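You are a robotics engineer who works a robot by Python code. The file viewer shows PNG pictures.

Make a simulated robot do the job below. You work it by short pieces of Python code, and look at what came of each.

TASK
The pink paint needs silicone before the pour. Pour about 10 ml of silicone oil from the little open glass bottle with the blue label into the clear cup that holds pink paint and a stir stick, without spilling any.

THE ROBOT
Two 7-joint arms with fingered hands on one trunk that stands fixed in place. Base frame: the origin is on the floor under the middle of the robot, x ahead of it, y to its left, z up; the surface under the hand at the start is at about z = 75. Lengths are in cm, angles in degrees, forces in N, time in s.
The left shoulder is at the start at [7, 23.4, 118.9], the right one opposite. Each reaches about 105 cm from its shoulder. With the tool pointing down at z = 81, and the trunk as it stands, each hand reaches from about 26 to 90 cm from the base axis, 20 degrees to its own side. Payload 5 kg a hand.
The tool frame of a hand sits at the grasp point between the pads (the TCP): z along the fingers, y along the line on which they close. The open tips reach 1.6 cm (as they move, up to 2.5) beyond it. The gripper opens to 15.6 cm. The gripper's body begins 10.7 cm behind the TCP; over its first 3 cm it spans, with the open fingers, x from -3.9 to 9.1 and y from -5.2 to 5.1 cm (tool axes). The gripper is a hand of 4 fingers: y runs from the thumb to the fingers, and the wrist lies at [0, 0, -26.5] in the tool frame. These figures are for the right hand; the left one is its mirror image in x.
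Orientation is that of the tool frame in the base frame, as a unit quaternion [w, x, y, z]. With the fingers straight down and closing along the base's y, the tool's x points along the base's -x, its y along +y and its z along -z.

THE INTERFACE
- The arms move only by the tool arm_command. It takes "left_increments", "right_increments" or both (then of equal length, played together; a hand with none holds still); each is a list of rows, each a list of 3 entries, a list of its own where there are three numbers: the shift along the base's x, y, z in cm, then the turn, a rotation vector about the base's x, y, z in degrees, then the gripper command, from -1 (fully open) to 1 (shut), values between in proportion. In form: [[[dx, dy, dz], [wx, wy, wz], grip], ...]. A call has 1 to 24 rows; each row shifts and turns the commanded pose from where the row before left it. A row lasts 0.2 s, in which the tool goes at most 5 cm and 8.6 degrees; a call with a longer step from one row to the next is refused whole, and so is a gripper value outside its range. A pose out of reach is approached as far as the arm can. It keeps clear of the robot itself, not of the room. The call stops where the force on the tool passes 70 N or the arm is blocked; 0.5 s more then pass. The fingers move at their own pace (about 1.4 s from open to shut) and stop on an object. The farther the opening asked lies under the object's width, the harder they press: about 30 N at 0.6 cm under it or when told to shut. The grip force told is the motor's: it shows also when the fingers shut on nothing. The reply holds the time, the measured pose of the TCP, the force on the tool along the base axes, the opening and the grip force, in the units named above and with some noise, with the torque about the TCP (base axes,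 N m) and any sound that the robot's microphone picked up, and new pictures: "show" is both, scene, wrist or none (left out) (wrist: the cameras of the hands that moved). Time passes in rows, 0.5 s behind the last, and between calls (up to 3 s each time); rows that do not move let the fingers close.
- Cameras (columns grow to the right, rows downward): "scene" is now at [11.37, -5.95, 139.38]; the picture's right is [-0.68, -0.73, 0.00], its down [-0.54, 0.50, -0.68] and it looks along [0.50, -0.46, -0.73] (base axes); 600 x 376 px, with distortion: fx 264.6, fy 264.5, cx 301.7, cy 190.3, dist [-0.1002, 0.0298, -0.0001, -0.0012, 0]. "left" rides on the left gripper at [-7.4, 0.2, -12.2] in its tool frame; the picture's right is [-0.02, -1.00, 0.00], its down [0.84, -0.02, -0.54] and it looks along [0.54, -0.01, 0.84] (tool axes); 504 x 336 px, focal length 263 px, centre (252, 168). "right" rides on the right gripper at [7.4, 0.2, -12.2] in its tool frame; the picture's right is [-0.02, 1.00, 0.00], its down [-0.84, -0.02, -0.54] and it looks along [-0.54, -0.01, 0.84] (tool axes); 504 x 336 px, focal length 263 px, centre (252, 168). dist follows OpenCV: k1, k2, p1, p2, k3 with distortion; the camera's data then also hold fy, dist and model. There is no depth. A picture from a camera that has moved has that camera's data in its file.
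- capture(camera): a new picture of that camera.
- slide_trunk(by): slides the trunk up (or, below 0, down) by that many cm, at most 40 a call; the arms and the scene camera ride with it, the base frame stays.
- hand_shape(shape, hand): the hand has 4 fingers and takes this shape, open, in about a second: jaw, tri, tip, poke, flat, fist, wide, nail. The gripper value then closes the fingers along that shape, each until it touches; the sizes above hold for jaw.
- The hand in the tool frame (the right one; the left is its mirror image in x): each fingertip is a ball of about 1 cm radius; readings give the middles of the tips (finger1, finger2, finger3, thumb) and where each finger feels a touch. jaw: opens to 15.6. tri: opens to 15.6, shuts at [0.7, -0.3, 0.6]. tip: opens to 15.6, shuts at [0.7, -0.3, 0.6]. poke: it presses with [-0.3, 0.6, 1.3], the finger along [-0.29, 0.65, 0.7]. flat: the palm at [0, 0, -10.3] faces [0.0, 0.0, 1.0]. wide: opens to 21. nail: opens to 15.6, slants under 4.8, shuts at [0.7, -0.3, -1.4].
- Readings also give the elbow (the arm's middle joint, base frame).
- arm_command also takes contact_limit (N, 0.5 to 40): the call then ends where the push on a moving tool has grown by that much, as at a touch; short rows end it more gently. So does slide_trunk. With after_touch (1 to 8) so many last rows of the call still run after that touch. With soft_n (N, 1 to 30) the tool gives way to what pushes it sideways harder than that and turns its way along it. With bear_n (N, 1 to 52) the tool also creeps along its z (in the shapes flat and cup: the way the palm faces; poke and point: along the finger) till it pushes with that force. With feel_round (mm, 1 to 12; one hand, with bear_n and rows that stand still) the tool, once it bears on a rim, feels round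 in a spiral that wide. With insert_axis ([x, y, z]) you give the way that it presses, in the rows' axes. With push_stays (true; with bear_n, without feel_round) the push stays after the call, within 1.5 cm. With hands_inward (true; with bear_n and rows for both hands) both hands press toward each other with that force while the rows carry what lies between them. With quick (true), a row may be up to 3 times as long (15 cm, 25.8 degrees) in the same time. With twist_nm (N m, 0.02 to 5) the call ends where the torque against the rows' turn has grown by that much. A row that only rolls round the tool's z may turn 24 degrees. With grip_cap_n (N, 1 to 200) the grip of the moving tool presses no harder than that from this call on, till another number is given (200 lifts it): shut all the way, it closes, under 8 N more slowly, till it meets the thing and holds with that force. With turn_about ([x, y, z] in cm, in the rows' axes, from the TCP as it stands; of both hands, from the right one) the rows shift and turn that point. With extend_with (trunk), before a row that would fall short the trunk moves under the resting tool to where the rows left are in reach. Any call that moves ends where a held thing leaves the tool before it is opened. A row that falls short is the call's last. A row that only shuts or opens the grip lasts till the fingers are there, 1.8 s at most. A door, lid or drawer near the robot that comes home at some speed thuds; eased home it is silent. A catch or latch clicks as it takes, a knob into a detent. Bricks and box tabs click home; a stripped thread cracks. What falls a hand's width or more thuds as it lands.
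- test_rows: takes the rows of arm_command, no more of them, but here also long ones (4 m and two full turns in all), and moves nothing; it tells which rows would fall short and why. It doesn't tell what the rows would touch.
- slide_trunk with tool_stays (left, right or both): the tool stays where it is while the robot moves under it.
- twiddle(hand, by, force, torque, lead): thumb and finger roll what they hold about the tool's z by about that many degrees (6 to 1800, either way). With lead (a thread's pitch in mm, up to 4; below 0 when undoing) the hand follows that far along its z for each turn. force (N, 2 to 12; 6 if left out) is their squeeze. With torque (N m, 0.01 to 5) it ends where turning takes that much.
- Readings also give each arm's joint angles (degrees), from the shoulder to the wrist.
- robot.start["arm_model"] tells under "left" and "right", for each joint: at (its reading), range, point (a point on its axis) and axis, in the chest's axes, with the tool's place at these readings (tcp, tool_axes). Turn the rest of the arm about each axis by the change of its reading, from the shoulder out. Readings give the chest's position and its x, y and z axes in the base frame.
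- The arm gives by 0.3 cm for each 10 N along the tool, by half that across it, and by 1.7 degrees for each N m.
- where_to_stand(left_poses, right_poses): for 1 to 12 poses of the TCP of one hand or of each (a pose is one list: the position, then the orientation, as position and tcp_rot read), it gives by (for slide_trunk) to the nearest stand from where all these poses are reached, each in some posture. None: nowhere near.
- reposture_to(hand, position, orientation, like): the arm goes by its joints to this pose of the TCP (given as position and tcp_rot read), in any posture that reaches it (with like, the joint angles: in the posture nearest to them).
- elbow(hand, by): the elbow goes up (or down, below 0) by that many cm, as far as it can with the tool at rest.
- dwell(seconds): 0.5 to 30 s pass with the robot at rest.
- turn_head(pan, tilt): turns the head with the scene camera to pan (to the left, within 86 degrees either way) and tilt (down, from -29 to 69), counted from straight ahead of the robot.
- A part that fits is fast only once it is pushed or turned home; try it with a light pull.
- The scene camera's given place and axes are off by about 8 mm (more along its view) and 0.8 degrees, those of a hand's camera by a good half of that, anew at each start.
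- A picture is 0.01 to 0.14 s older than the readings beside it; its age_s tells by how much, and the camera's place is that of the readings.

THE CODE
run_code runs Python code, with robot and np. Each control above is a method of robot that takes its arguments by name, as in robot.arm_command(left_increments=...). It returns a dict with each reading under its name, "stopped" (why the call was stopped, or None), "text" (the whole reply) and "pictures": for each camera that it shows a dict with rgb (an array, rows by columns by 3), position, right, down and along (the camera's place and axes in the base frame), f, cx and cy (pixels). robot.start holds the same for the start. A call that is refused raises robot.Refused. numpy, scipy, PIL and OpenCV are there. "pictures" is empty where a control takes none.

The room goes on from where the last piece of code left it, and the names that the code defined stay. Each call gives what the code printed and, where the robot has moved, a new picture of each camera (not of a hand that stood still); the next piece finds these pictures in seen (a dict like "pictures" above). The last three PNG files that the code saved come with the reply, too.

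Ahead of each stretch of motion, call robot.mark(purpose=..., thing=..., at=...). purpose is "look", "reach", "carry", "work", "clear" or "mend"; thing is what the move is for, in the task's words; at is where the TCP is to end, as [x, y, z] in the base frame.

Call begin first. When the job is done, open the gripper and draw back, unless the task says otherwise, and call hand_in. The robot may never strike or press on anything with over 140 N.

Request:
begin()

```text
The code runs in /workdir/runs/start0.
t: 0.0
left_position: [63.06, -2.54, 108.19]
left_tcp_rot: [0.0, 0.0, 1.0, 0.001]
left_ft_force: [-1.2, -0.2, -0.2]
left_ft_torque: [-0.02, 0.02, -0.04]
left_width: 15.6
left_grip_force: 0.1
left_shape: jaw
left_fingertips: [[-2.17, 8.76, 0.57], [2.12, 8.84, 0.61], [2.22, -8.82, 0.59], [-2.16, -8.73, 0.49]]
left_joint angles: [93.5, 18.5, -73.5, 70.8, -92.7, 107.7, -37.7]
left_elbow: [41.06, 31.78, 122.23]
right_position: [53.65, -51.04, 111.81]
right_tcp_rot: [0.0, -0.001, 1.0, -0.001]
right_ft_force: [-0.2, -0.6, 0.6]
right_ft_torque: [-0.01, -0.01, 0.03]
right_width: 15.57
right_grip_force: 0.0
right_shape: jaw
right_fingertips: [[2.17, 8.74, 0.61], [-2.21, 8.76, 0.61], [-2.22, -8.67, 0.62], [2.22, -8.74, 0.53]]
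right_joint angles: [90.9, 80.5, -65.6, 85.4, -92.0, 115.2, 94.5]
right_elbow: [15.7, -57.37, 120.61]
trunk travel left (down, up): [-57.5, 36.5]
chest position: [-0.15, -0.05, 118.87]
chest axes: [[1.0, 0.0, -0.0002], [0.0, 1.0, 0.0002], [0.0002, -0.0002, 1.0]]
head pan, tilt: [-43.0, 47.0]
at 0 s; pictures: scene, right, left
```

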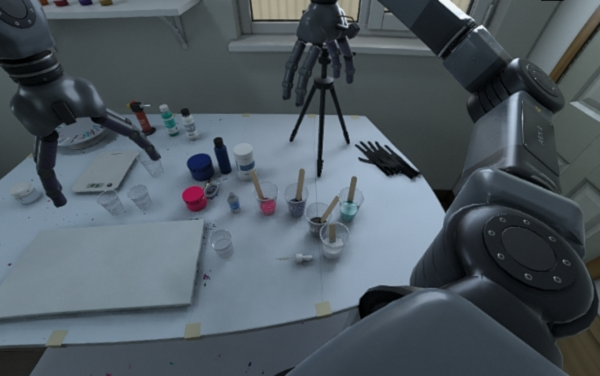

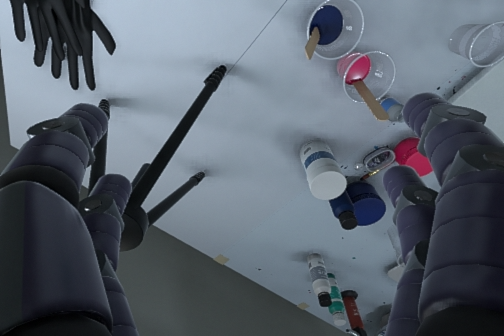

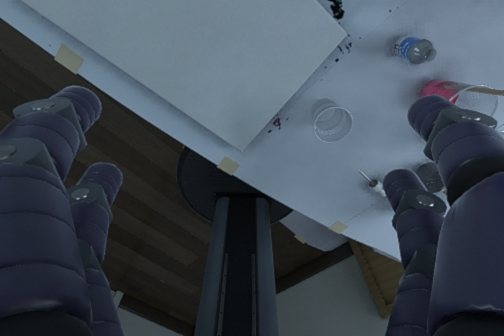

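```python
from PIL import Image
import cv2, pprint
S=robot.start
print(S.keys())
for k,p in S['pictures'].items():
    print(k,{a:b for a,b in p.items() if a!='rgb'},p['rgb'].shape)
pprint.pprint(S['arm_model'])
def crop(p,box,s,name):
    im=Image.fromarray(p['rgb']).crop(box); im=im.resize((im.width*s,im.height*s),Image.BICUBIC); im.save(name)
P0=S['pictures']
crop(P0['scene'],(170,130,380,280),5,'a.png')
crop(P0['left'],(300,0,504,220),5,'b.png')
crop(P0['right'],(280,0,504,240),4,'c.png')
```

```text
dict_keys(['stopped', 'text', 't', 'left_position', 'left_tcp_rot', 'left_ft_force', 'left_ft_torque', 'left_width', 'left_grip_force', 'left_shape', 'left_fingertips', 'left_joint angles', 'left_elbow', 'right_position', 'right_tcp_rot', 'right_ft_force', 'right_ft_torque', 'right_width', 'right_grip_force', 'right_shape', 'right_fingertips', 'right_joint angles', 'right_elbow', 'trunk travel left (down, up)', 'chest position', 'chest axes', 'head pan, tilt', 'pictures', 'arm_model'])
scene {'position': array([ 11.37,  -5.95, 139.38]), 'right': array([-0.6822, -0.7312,  0.    ]), 'down': array([-0.5353,  0.4995, -0.6812]), 'along': array([ 0.4981, -0.4647, -0.7321]), 'f': 264.6, 'cx': 301.7, 'cy': 190.3, 'fy': 264.5, 'dist': array([-1.002e-01,  2.980e-02, -1.000e-04, -1.200e-03,  0.000e+00]), 'model': 'radial', 'age_s': 0.044} (376, 600, 3)
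right {'position': array([ 46.37, -50.79, 124.03]), 'right': array([2.600e-02, 9.997e-01, 3.000e-04]), 'down': array([ 0.8385, -0.0218,  0.5445]), 'along': array([ 0.5443, -0.0139, -0.8388]), 'f': 263.1, 'cx': 252.0, 'cy': 168.0, 'age_s': 0.049} (336, 504, 3)
left {'position': array([ 70.36,  -2.47, 120.47]), 'right': array([ 0.0241, -0.9997, -0.0012]), 'down': array([-0.8383, -0.0209,  0.5449]), 'along': array([-0.5447, -0.0121, -0.8385]), 'f': 263.1, 'cx': 252.0, 'cy': 168.0, 'age_s': 0.021} (336, 504, 3)
{'left': {'at': [93.5, 18.51, -73.52, 70.76, -92.69, 107.7, -37.66],
          'axis': [[0.0, -1.0, 0.0002],
                   [-0.0612, 0.0002, 0.9981],
                   [-0.9465, -0.3175, -0.0579],
                   [0.1486, -0.2693, -0.9515],
                   [-0.5824, 0.7538, -0.3042],
                   [0.7914, 0.6113, -0.0001],
                   [-0.0001, 0.0003, 1.0]],
          'point': [[6.98, 15.73, 0.01],
                    [6.98, 23.39, 0.0],
                    [16.96, 26.73, 0.61],
                    [41.18, 31.56, 3.03],
                    [51.68, 23.33, 7.0],
                    [63.05, -2.48, 15.74],
                    [63.05, -2.48, 10.24]],
          'range': [[-66.0, 170.0],
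                    [-23.0, 147.0],
                    [-147.0, 147.0],
                    [2.0, 144.0],
                    [-164.0, 164.0],
                    [-115.0, 115.0],
                    [-172.0, 172.0]],
          'slides': [False, False, False, False, False, False, False],
          'tcp': [63.05, -2.49, -10.72],
          'tool_axes': [[-1.0, -0.0004, -0.0001],
                        [-0.0004, 1.0, -0.0003],
                        [0.0001, -0.0003, -1.0]]},
 'right': {'at': [90.89, 80.46, -65.63, 85.43, -92.02, 115.16, 94.54],
           'axis': [[0.0, -1.0, 0.0002],
                    [0.0157, -0.0002, -0.9999],
                    [0.1658, -0.9862, 0.0028],
                    [-0.4212, -0.0682, 0.9044],
                    [0.9021, 0.072, 0.4256],
                    [-0.0792, 0.9969, -0.0007],
                    [0.0005, -0.0007, -1.0]],
           'point': [[6.98, -15.67, 0.01],
                     [6.98, -23.33, 0.01],
                     [8.73, -33.73, 0.04],
                     [15.73, -57.49, 1.51],
                     [28.24, -59.78, 7.17],
                     [53.62, -50.95, 19.39],
                     [53.63, -50.95, 13.89]],
           'range': [[-66.0, 170.0],
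                     [-23.0, 147.0],
                     [-147.0, 147.0],
                     [2.0, 144.0],
                     [-164.0, 164.0],
                     [-115.0, 115.0],
                     [-172.0, 172.0]],
           'slides': [False, False, False, False, False, False, False],
           'tcp': [53.64, -50.97, -7.07],
           'tool_axes': [[-1.0, 0.0, -0.0005],
                         [0.0, 1.0, -0.0007],
                         [0.0005, -0.0007, -1.0]]}}
at 0 s; pictures: a.png, b.png, c.png
```

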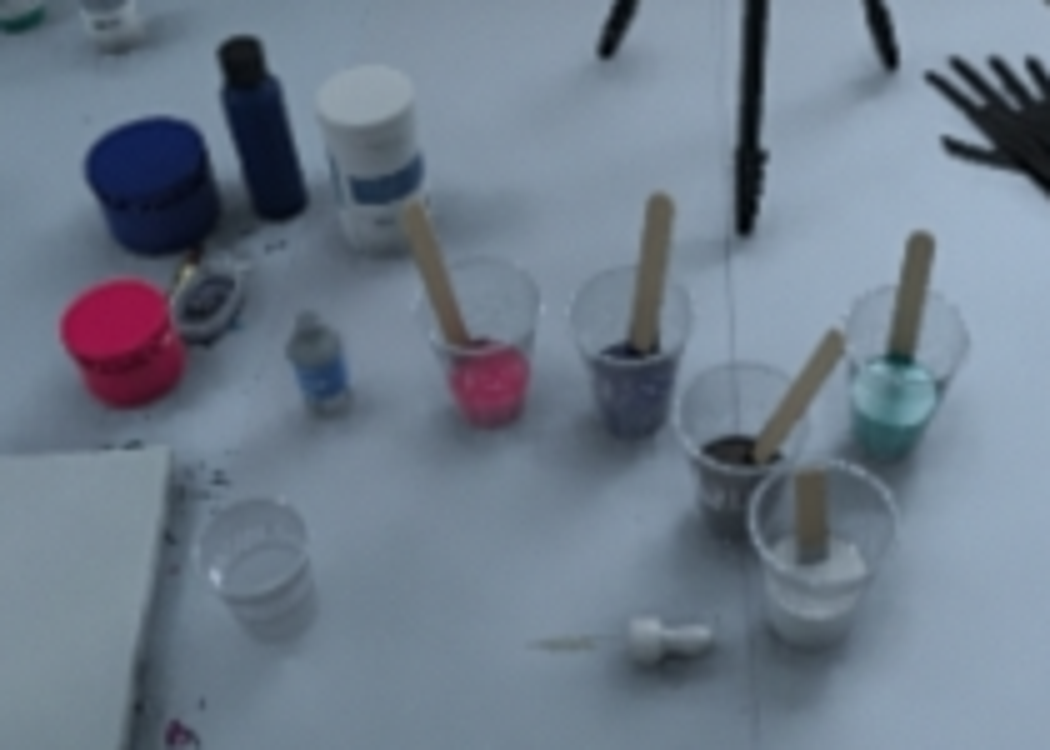

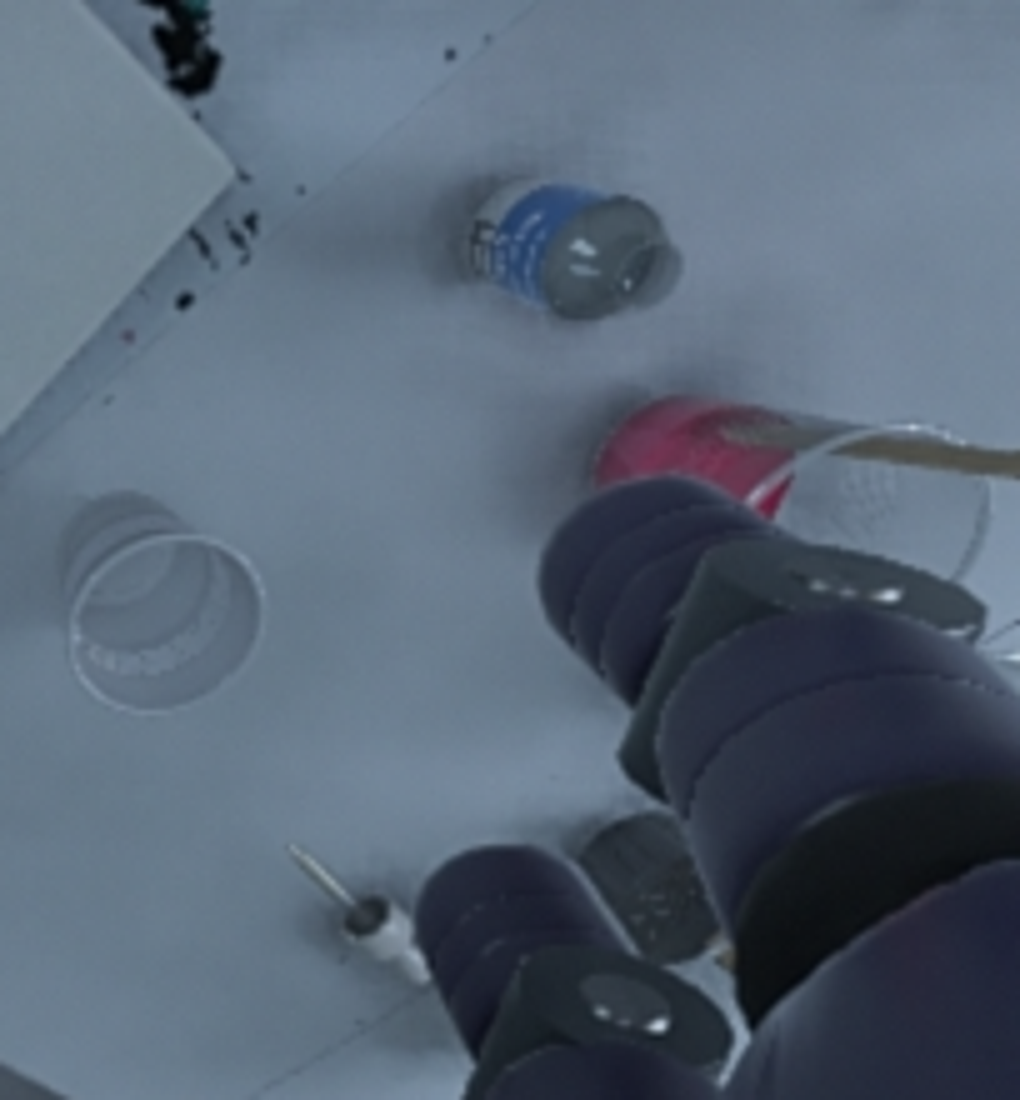

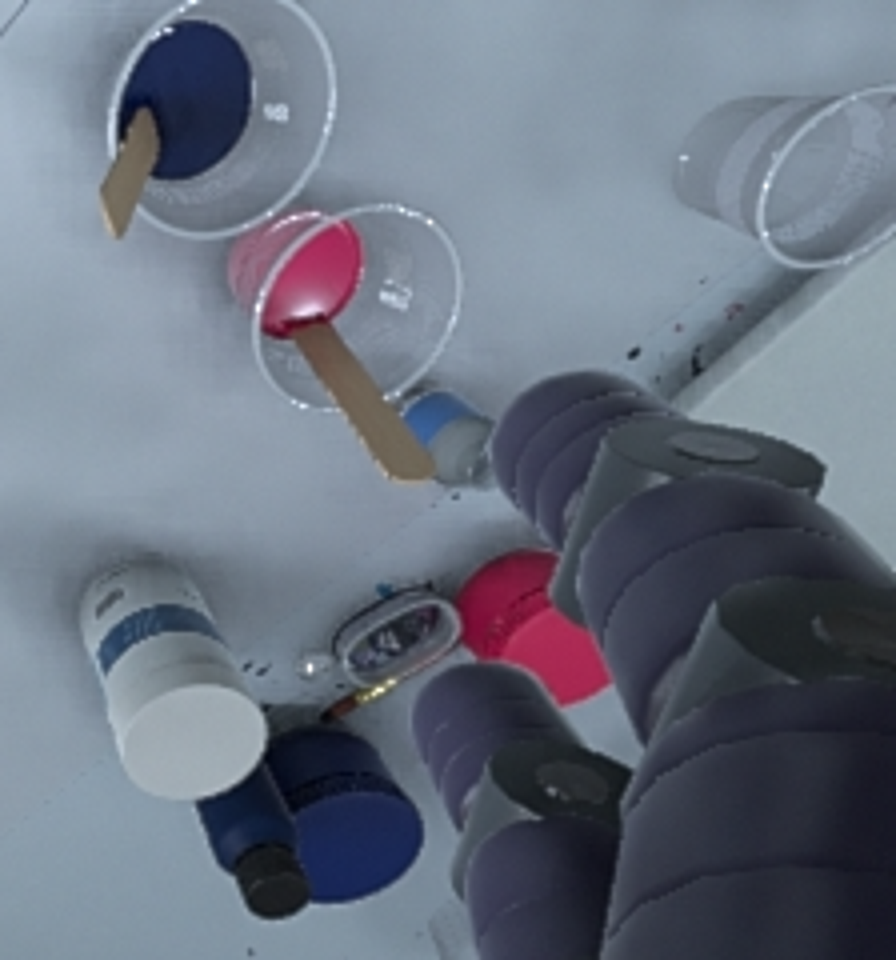

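```python
def cap(cam,n=8):
    ps=[]
    for i in range(n):
        r=robot.capture(camera=cam); ps.append(r['pictures'][cam])
    p=dict(ps[-1]); p['rgb']=np.clip(np.mean([q['rgb'].astype(float) for q in ps],0),0,255).round().astype(np.uint8)
    p['f32']=np.mean([q['rgb'].astype(float) for q in ps],0)
    return p
A={c:cap(c) for c in ['scene','left','right']}
def ray(p,u,v):
    if 'dist' in p:
        K=np.array([[p['f'],0,p['cx']],[0,p['fy'],p['cy']],[0,0,1]])
        x,y=cv2.undistortPoints(np.array([[[u,v]]],float),K,np.array(p['dist']))[0,0]
    else: x,y=(u-p['cx'])/p['f'],(v-p['cy'])/p['f']
    d=x*p['right']+y*p['down']+p['along']; return np.array(p['position']),d/np.linalg.norm(d)
def proj(p,X):
    X=np.atleast_2d(X)-p['position']; x=X@p['right']/(X@p['along']); y=X@p['down']/(X@p['along'])
    if 'dist' in p:
        k1,k2,p1,p2,k3=p['dist']; r2=x*x+y*y; g=1+k1*r2+k2*r2*r2
        x,y=x*g+2*p1*x*y+p2*(r2+2*x*x),y*g+p1*(r2+2*y*y)+2*p2*x*y
    return np.c_[p['f']*x+p['cx'],p.get('fy',p['f'])*y+p['cy']]
def onz(p,u,v,z):
    o,d=ray(p,u,v); return o+d*(z-o[2])/d[2]
def tri(obs):
    M=np.zeros((3,3));b=np.zeros(3)
    for p,u,v in obs:
        o,d=ray(p,u,v); Q=np.eye(3)-np.outer(d,d); M+=Q;b+=Q@o
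    X=np.linalg.solve(M,b); return X,[np.round(proj(p,X)[0]-[u,v],1) for p,u,v in obs]
from PIL import ImageDraw
def zoom(p,box,s,name,gain=1.0,pts=None,grid=True):
    a=p.get('f32',p['rgb']).astype(float)[box[1]:box[3],box[0]:box[2]]
    a=cv2.resize(a,None,fx=s,fy=s,interpolation=cv2.INTER_CUBIC)
    im=Image.fromarray(np.clip(a*gain,0,255).astype(np.uint8)); d=ImageDraw.Draw(im)
    if grid:
        for u in range((box[0]//10+1)*10,box[2],10):
            x=(u-box[0]+.5)*s; d.line([x,0,x,8],fill=(255,255,0)); d.text((x+2,8),str(u),fill=(255,255,0))
        for v in range((box[1]//10+1)*10,box[3],10):
            y=(v-box[1]+.5)*s; d.line([0,y,8,y],fill=(255,255,0)); d.text((10,y-4),str(v),fill=(255,255,0))
    if pts is not None:
        for u,v in proj(p,pts):
            x=(u-box[0]+.5)*s;y=(v-box[1]+.5)*s; d.ellipse([x-1,y-1,x+1,y+1],fill=(0,255,0))
    im.save(name)
zoom(A['scene'],(215,160,295,225),14,'a.png',1.5)
zoom(A['left'],(380,20,504,130),9,'b.png',1.5)
zoom(A['right'],(325,40,415,130),11,'c.png',1.2)
```

```text
at 0 s; pictures: a.png, b.png, c.png
```

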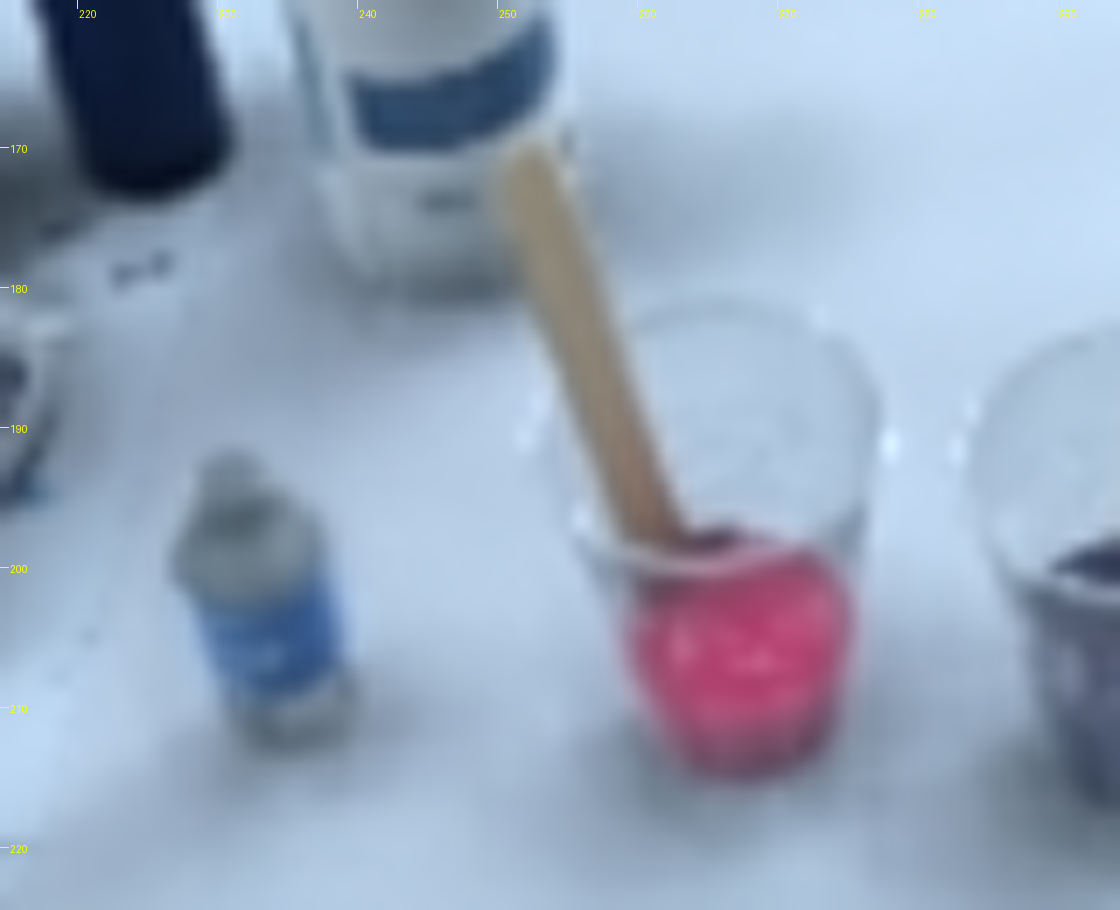

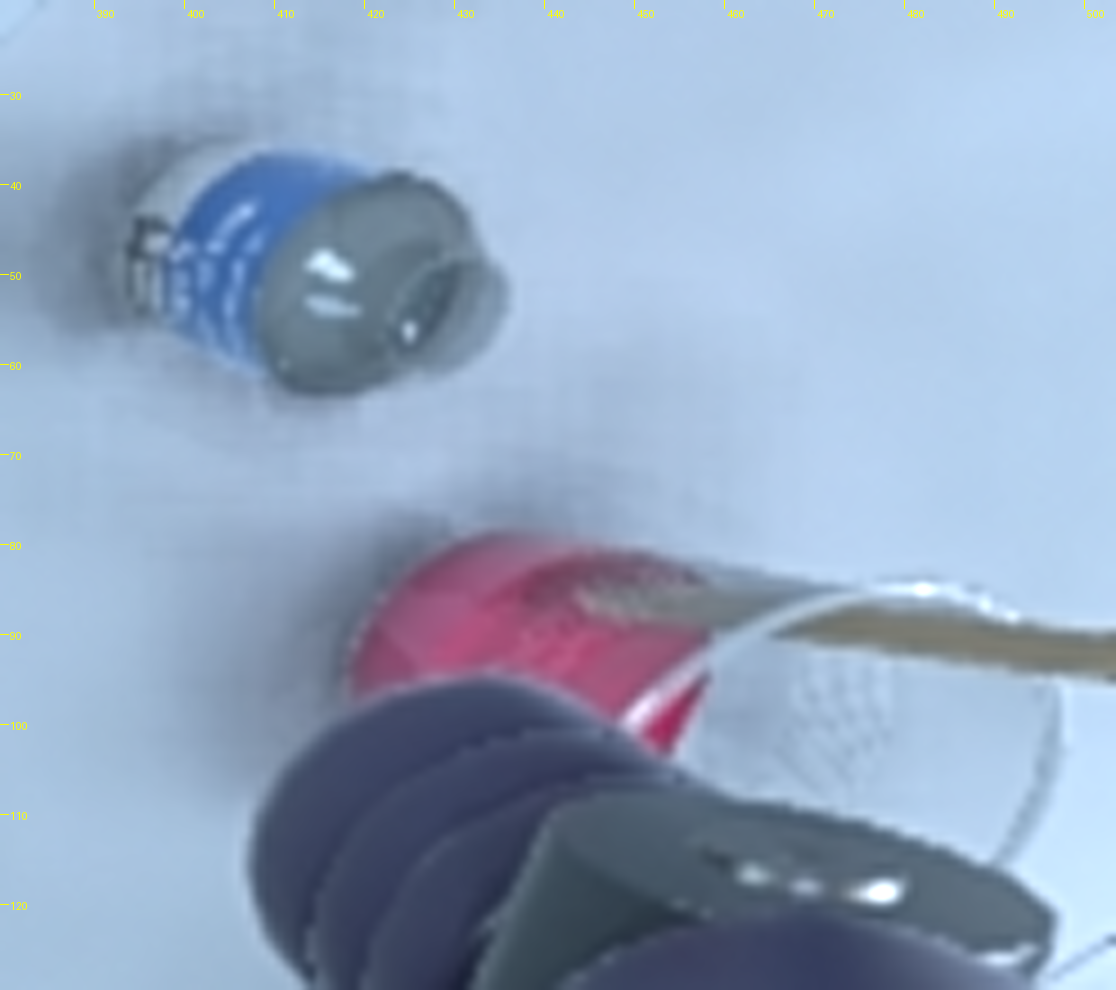

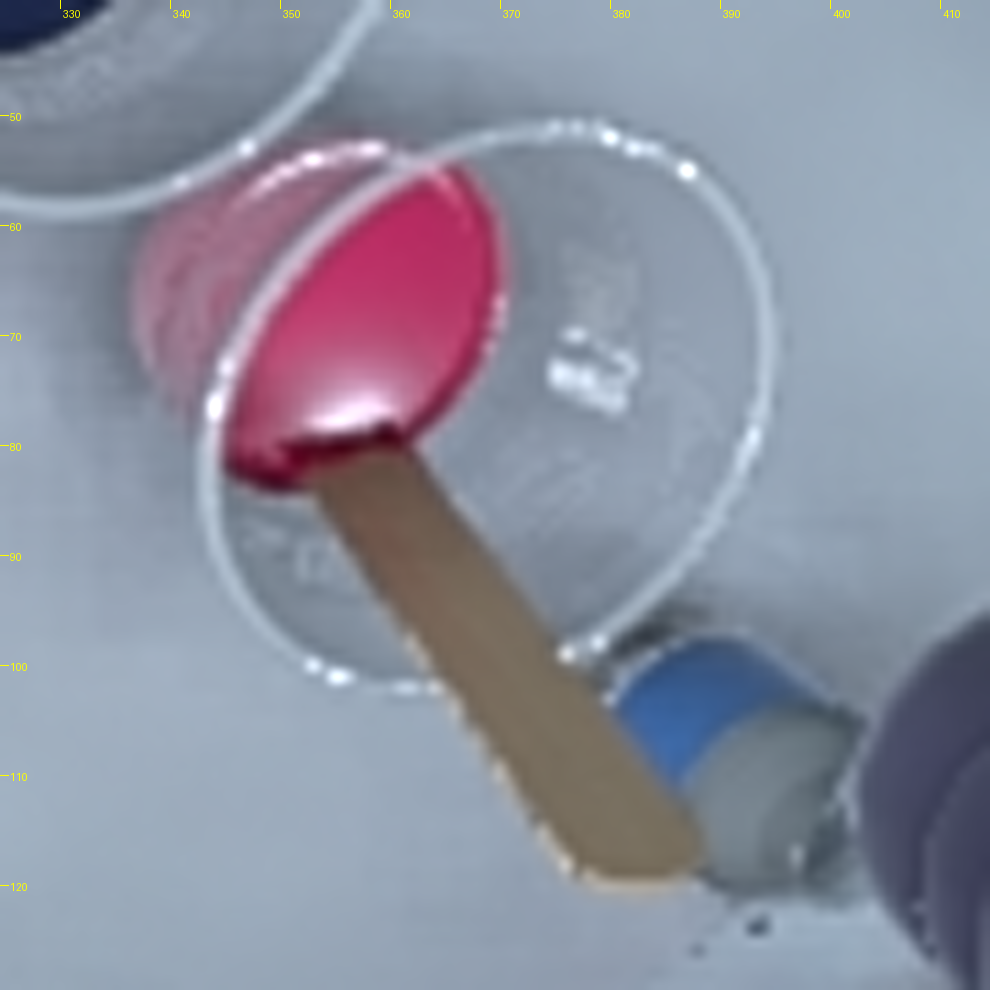

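```python
sc,L,R=A['scene'],A['left'],A['right']
np.set_printoptions(precision=2,suppress=True)
print('mouth',tri([(sc,231.2,194),(L,430,54.5)]))
print('shoulder',tri([(sc,232.2,198.7),(L,419.5,51),(R,395.5,112)]))
print('base',tri([(sc,235.2,209.5),(L,404,46)]))
print('spot',tri([(L,336.3,59.6),(R,437.9,87.8)]))
print('spot2',tri([(L,389.5,10.3),(R,393.5,123.8)]))
print('rim',tri([(sc,265.2,190.5),(R,369,76.5),(L,472,106)]))
print('stick top',tri([(sc,252,170),(R,383,119)]))
print('stick low',tri([(sc,261.2,198),(R,357,80.5),(L,445,86)]))
for n,u,v,z in [('pinkjar top',194,192,80),('whitejar top',243,149,88),('bluejar',200,160,81),('bluebot',218,140,89),('emptycup rim',220,239,82),('navy cup rim',296,192.5,84),('black cup',319,213,84),('white cup',334.5,234,84),('teal',351,196,84),('dropper',300,258,76),('canvas corner',204,220,77),('canvas c2',192,302,77)]:
    print(n,onz(sc,u,v,z))
print('pinkjar',tri([(sc,194,191.5),(R,420,165)]))
print('white',tri([(sc,243,149),(R,328,185)]))
print('navy',tri([(sc,296,192.5),(R,335.5,28)]))
print('empty',tri([(sc,220.5,239),(L,333,124.5),(R,492,44)]))
print('canvas',tri([(sc,203.5,219.5),(L,347,34.5)]))
```

```text
mouth (array([ 64.25, -26.76,  81.41]), [array([ 0.6, -1.1]), array([-3.1,  0.3])])
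shoulder (array([ 64.11, -26.23,  79.72]), [array([-0.6, -0.9]), array([-3.1,  2.6]), array([-2. ,  0.6])])
base (array([ 64.28, -26.65,  74.14]), [array([ 0.6, -1.1]), array([-2.8,  0.3])])
spot (array([ 61.8 , -16.38,  74.39]), [array([-1.1,  1.6]), array([-1.2,  1.4])])
spot2 (array([ 68.89, -22.86,  74.57]), [array([-1.7,  2.3]), array([-1. ,  1.5])])
rim (array([ 57.18, -33.97,  83.42]), [array([-0.5, -1.6]), array([-3.8,  2.7]), array([-7.3,  4.2])])
stick top (array([ 60.98, -32.89,  89.22]), [array([-0.7, -0.5]), array([-0.8, -1.6])])
stick low (array([ 59.01, -33.31,  78.3 ]), [array([-0.1,  0.2]), array([-1. ,  1.6]), array([-0.9,  1.6])])
pinkjar top [ 73.96 -18.8   80.  ]
whitejar top [ 71.75 -37.19  88.  ]
bluejar [ 85.26 -27.2   81.  ]
bluebot [ 80.09 -33.35  89.  ]
emptycup rim [ 52.21 -15.52  82.  ]
navy cup rim [ 49.53 -39.34  84.  ]
black cup [ 39.91 -38.85  84.  ]
white cup [ 32.62 -36.94  84.  ]
teal [ 37.98 -49.75  84.  ]
dropper [ 36.83 -29.09  76.  ]
canvas corner [ 64.72 -16.29  77.  ]
canvas c2 [45.09 -1.94 77.  ]
pinkjar (array([ 74.44, -18.77,  80.29]), [array([-1.1, -0.9]), array([-0.9, -2. ])])
white (array([ 74.26, -38.2 ,  86.38]), [array([-1. , -0.9]), array([-0.9, -2.2])])
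navy (array([ 50.05, -39.58,  83.49]), [array([-0.6, -0.2]), array([-0.6, -1.2])])
empty (array([ 53.14, -15.69,  81.12]), [array([-1. , -0.8]), array([-1.5,  1.9]), array([-3.4,  0.1])])
canvas (array([ 65.92, -16.67,  76.02]), [array([ 0.5, -0.6]), array([-1.7,  0.2])])
at 0 s; pictures: none, as the robot has not moved
```

```python
from scipy.optimize import least_squares
def circ(c,r,z,n=60):
    t=np.linspace(0,2*np.pi,n,endpoint=False); return np.c_[c[0]+r*np.cos(t),c[1]+r*np.sin(t),np.full(n,z)]
def z2p(pts,box,s): return np.array([[x/s+box[0]-.5,y/s+box[1]-.5] for x,y in pts])
def fitcirc(p,uv,z):
    X=np.array([onz(p,u,v,z) for u,v in uv])[:,:2]
    f=lambda q:np.linalg.norm(X-q[:2],axis=1)-q[2]
    s=least_squares(f,[*X.mean(0),2]); return s.x,np.abs(s.fun).max()
rimR=z2p([(570,126),(687,170),(768,340),(752,438),(700,545),(598,643),(405,688),(313,665),(208,500),(226,367),(300,255),(430,165)],(325,40),11)
rimS=z2p([(720,302),(820,320),(888,440),(850,510),(770,555),(670,568),(580,522),(530,430),(630,318)],(215,160),14)
rimL=z2p([(630,718),(700,655),(800,608),(920,588),(1010,618),(1058,720),(1040,800),(1000,860)],(380,20),9)
for z in [82.5,83,83.5,84,84.5]:
    print(z,fitcirc(R,rimR,z),fitcirc(sc,rimS,z),fitcirc(L,rimL,z))
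mouthL=z2p([(470,258),(503,280),(505,315),(475,358),(430,377),(395,355),(392,318),(420,275)],(380,20),9)
shL=z2p([(400,172),(445,190),(470,230),(380,385),(330,396),(275,375),(255,320),(275,245),(330,192)],(380,20),9)
blueL=z2p([(290,150),(235,170),(190,220),(168,270),(180,330)],(380,20),9)
baseL=z2p([(215,143),(165,175),(130,230),(127,285),(145,320)],(380,20),9)
for n,uv in [('mouth',mouthL),('sh',shL),('blue',blueL),('base',baseL)]:
    print(n)
    for z in [74.5,75,76,77,79,79.5,80,81,81.5,82]: print('  ',z,*fitcirc(L,uv,z))
```

```text
82.5 (array([ 57.31, -33.08,   3.83]), np.float64(0.07711332487583356)) (array([ 57.42, -34.29,   3.8 ]), np.float64(0.18396120909272717)) (array([ 56.79, -35.27,   3.89]), np.float64(0.05816314589709659))
83 (array([ 57.17, -33.3 ,   3.78]), np.float64(0.07618491980261854)) (array([ 57.02, -34.04,   3.77]), np.float64(0.18234410983725757)) (array([ 56.97, -34.83,   3.84]), np.float64(0.05739723673094366))
83.5 (array([ 57.04, -33.51,   3.74]), np.float64(0.07525651473514117)) (array([ 56.61, -33.79,   3.73]), np.float64(0.18072701057650153)) (array([ 57.15, -34.4 ,   3.79]), np.float64(0.0566313275270276))
84 (array([ 56.91, -33.72,   3.69]), np.float64(0.07432810966865411)) (array([ 56.21, -33.54,   3.7 ]), np.float64(0.1791099113557717)) (array([ 57.33, -33.97,   3.74]), np.float64(0.055865418304723136))
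84.5 (array([ 56.78, -33.94,   3.64]), np.float64(0.07339970459719014)) (array([ 55.8 , -33.3 ,   3.67]), np.float64(0.1774928121784649)) (array([ 57.5 , -33.54,   3.69]), np.float64(0.055099509138424096))
mouth
   74.5 [ 63.18 -31.44   1.  ] 0.03528956174070941
   75 [ 63.26 -31.12   0.99] 0.034905729224680826
   76 [ 63.41 -30.49   0.97] 0.03413806420047183
   77 [ 63.57 -29.86   0.95] 0.03337039917568674
   79 [ 63.88 -28.6    0.91] 0.03183506912535927
   79.5 [ 63.96 -28.29   0.9 ] 0.03145123661182003
   80 [ 64.04 -27.97   0.88] 0.031067404096699835
   81 [ 64.2  -27.34   0.86] 0.030299739075771104
   81.5 [ 64.27 -27.03   0.85] 0.029915906561955197
   82 [ 64.35 -26.71   0.84] 0.029532074046637824
sh
   74.5 [ 63.65 -29.68   1.86] 0.04444340694424964
   75 [ 63.73 -29.39   1.84] 0.0439600111787819
   76 [ 63.87 -28.8    1.8 ] 0.04299321964318081
   77 [ 64.02 -28.2    1.76] 0.042026428121495485
   79 [ 64.31 -27.02   1.68] 0.040092845059799265
   79.5 [ 64.38 -26.72   1.66] 0.03960944928861787
   80 [ 64.46 -26.43   1.64] 0.03912605352509457
   81 [ 64.6  -25.84   1.6 ] 0.0381592619989497
   81.5 [ 64.67 -25.54   1.58] 0.037675866234398114
   82 [ 64.75 -25.24   1.56] 0.03719247047828178
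blue
   74.5 [ 64.11 -27.85   1.73] 0.02893263716062755
   75 [ 64.17 -27.57   1.71] 0.028617946734214916
   76 [ 64.31 -27.02   1.67] 0.02798856590952048
   77 [ 64.45 -26.47   1.63] 0.027359185059453672
   79 [ 64.72 -25.37   1.56] 0.026100423409816997
   79.5 [ 64.79 -25.09   1.54] 0.02578573297176101
   80 [ 64.86 -24.81   1.52] 0.025471042565811564
   81 [ 64.99 -24.26   1.48] 0.02484166174295943
   81.5 [ 65.06 -23.99   1.46] 0.024526971321908286
   82 [ 65.13 -23.71   1.44] 0.024212280896180216
base
   74.5 [ 64.38 -26.87   1.63] 0.016156971230072426
   75 [ 64.44 -26.6    1.61] 0.015981237366540224
   76 [ 64.57 -26.07   1.57] 0.01562976964043883
   77 [ 64.7  -25.54   1.54] 0.015278301924829485
   79 [ 64.97 -24.48   1.47] 0.014575366473838391
   79.5 [ 65.03 -24.21   1.45] 0.01439963261160293
   80 [ 65.1  -23.95   1.43] 0.014223898748003005
   81 [ 65.23 -23.42   1.4 ] 0.01387243103149105
   81.5 [ 65.29 -23.15   1.38] 0.01369669716802746
   82 [ 65.36 -22.89   1.36] 0.013520963304108014
at 0 s; pictures: none, as the robot has not moved
```

```python
zoom(sc,(0,30,190,230),6,'a.png',2.2)
zoom(sc,(260,0,380,120),8,'b.png',2.2)
zoom(L,(0,0,504,336),2,'c.png',1.8,grid=False)
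```

```text
at 0 s; pictures: a.png, b.png, c.png
```

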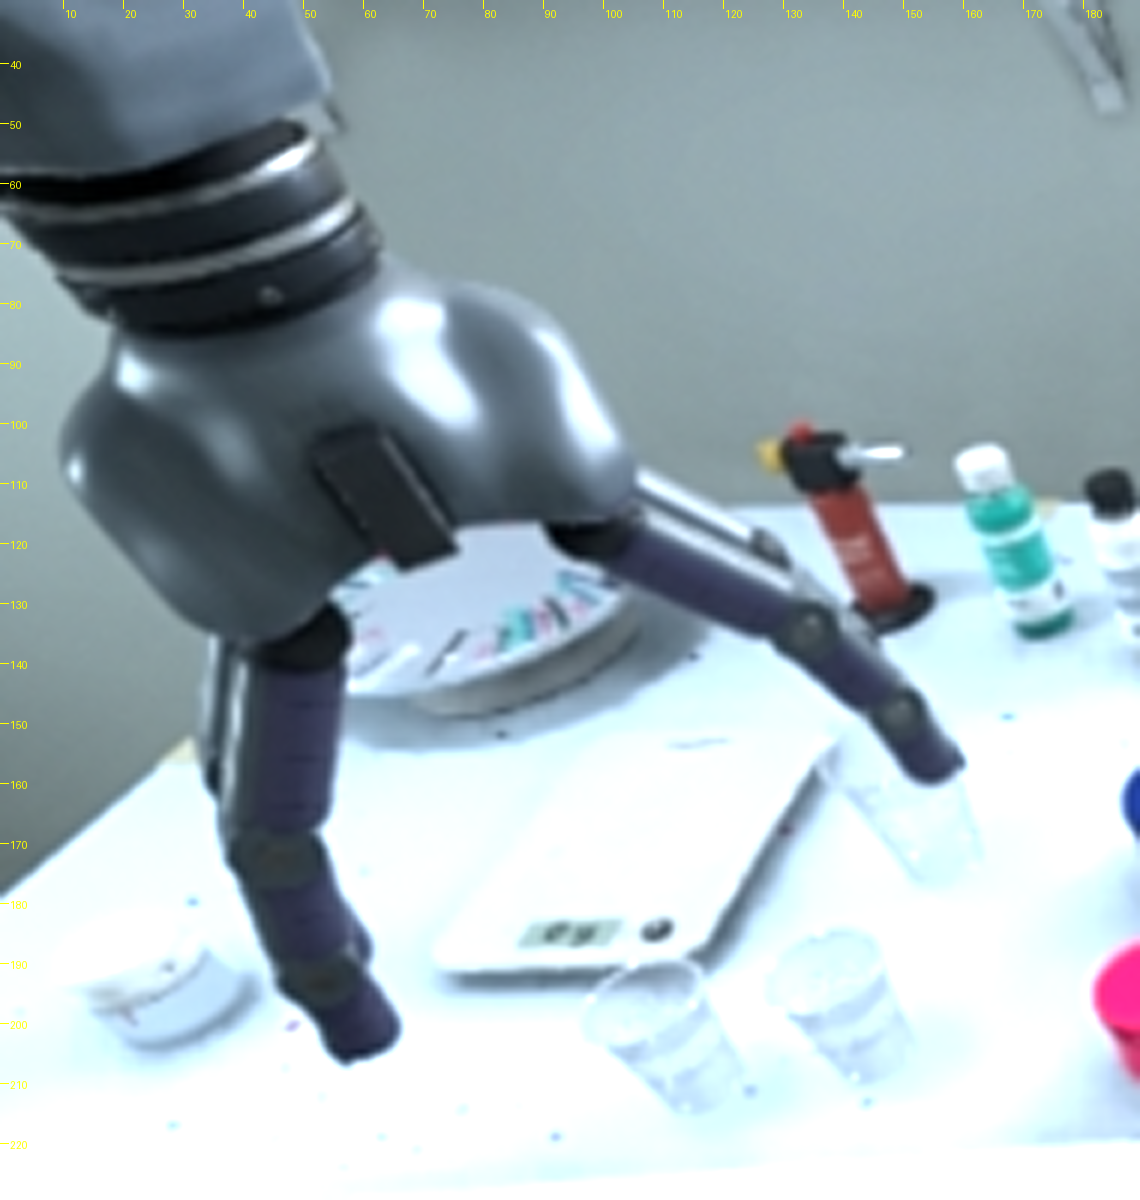

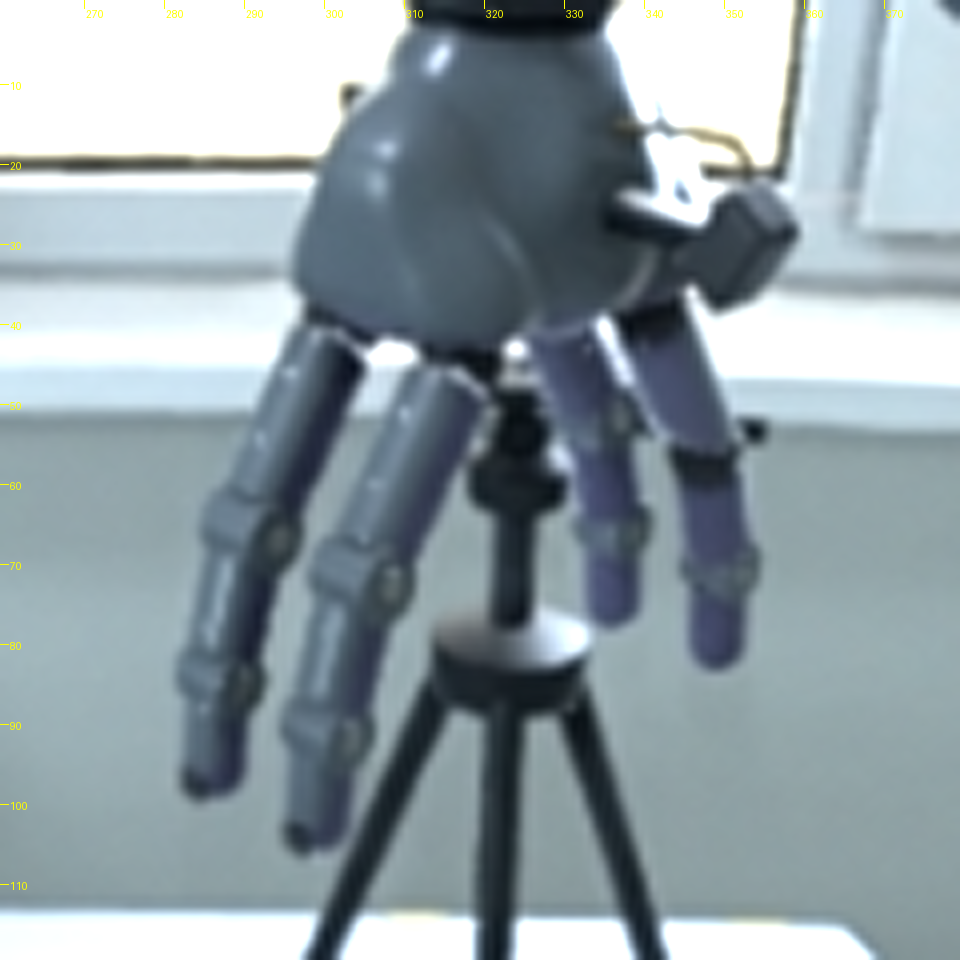

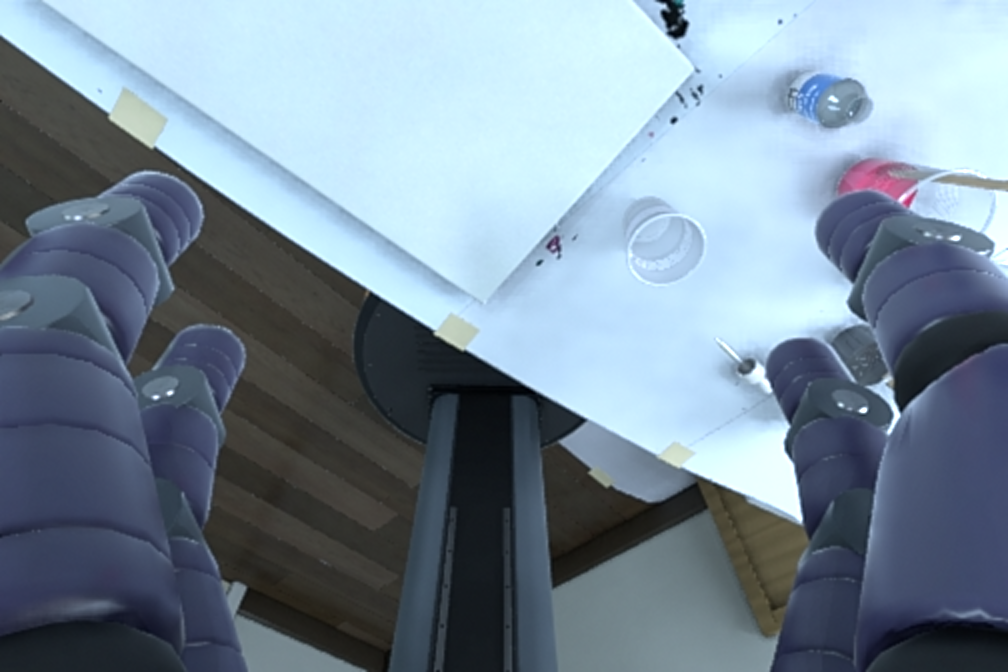

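```python
zoom(R,(290,120,450,240),7,'a.png',1.4)
zoom(sc,(170,135,265,270),8,'b.png',1.6)
zoom(sc,(270,155,375,270),9,'c.png',1.6)
```

```text
at 0 s; pictures: a.png, b.png, c.png
```

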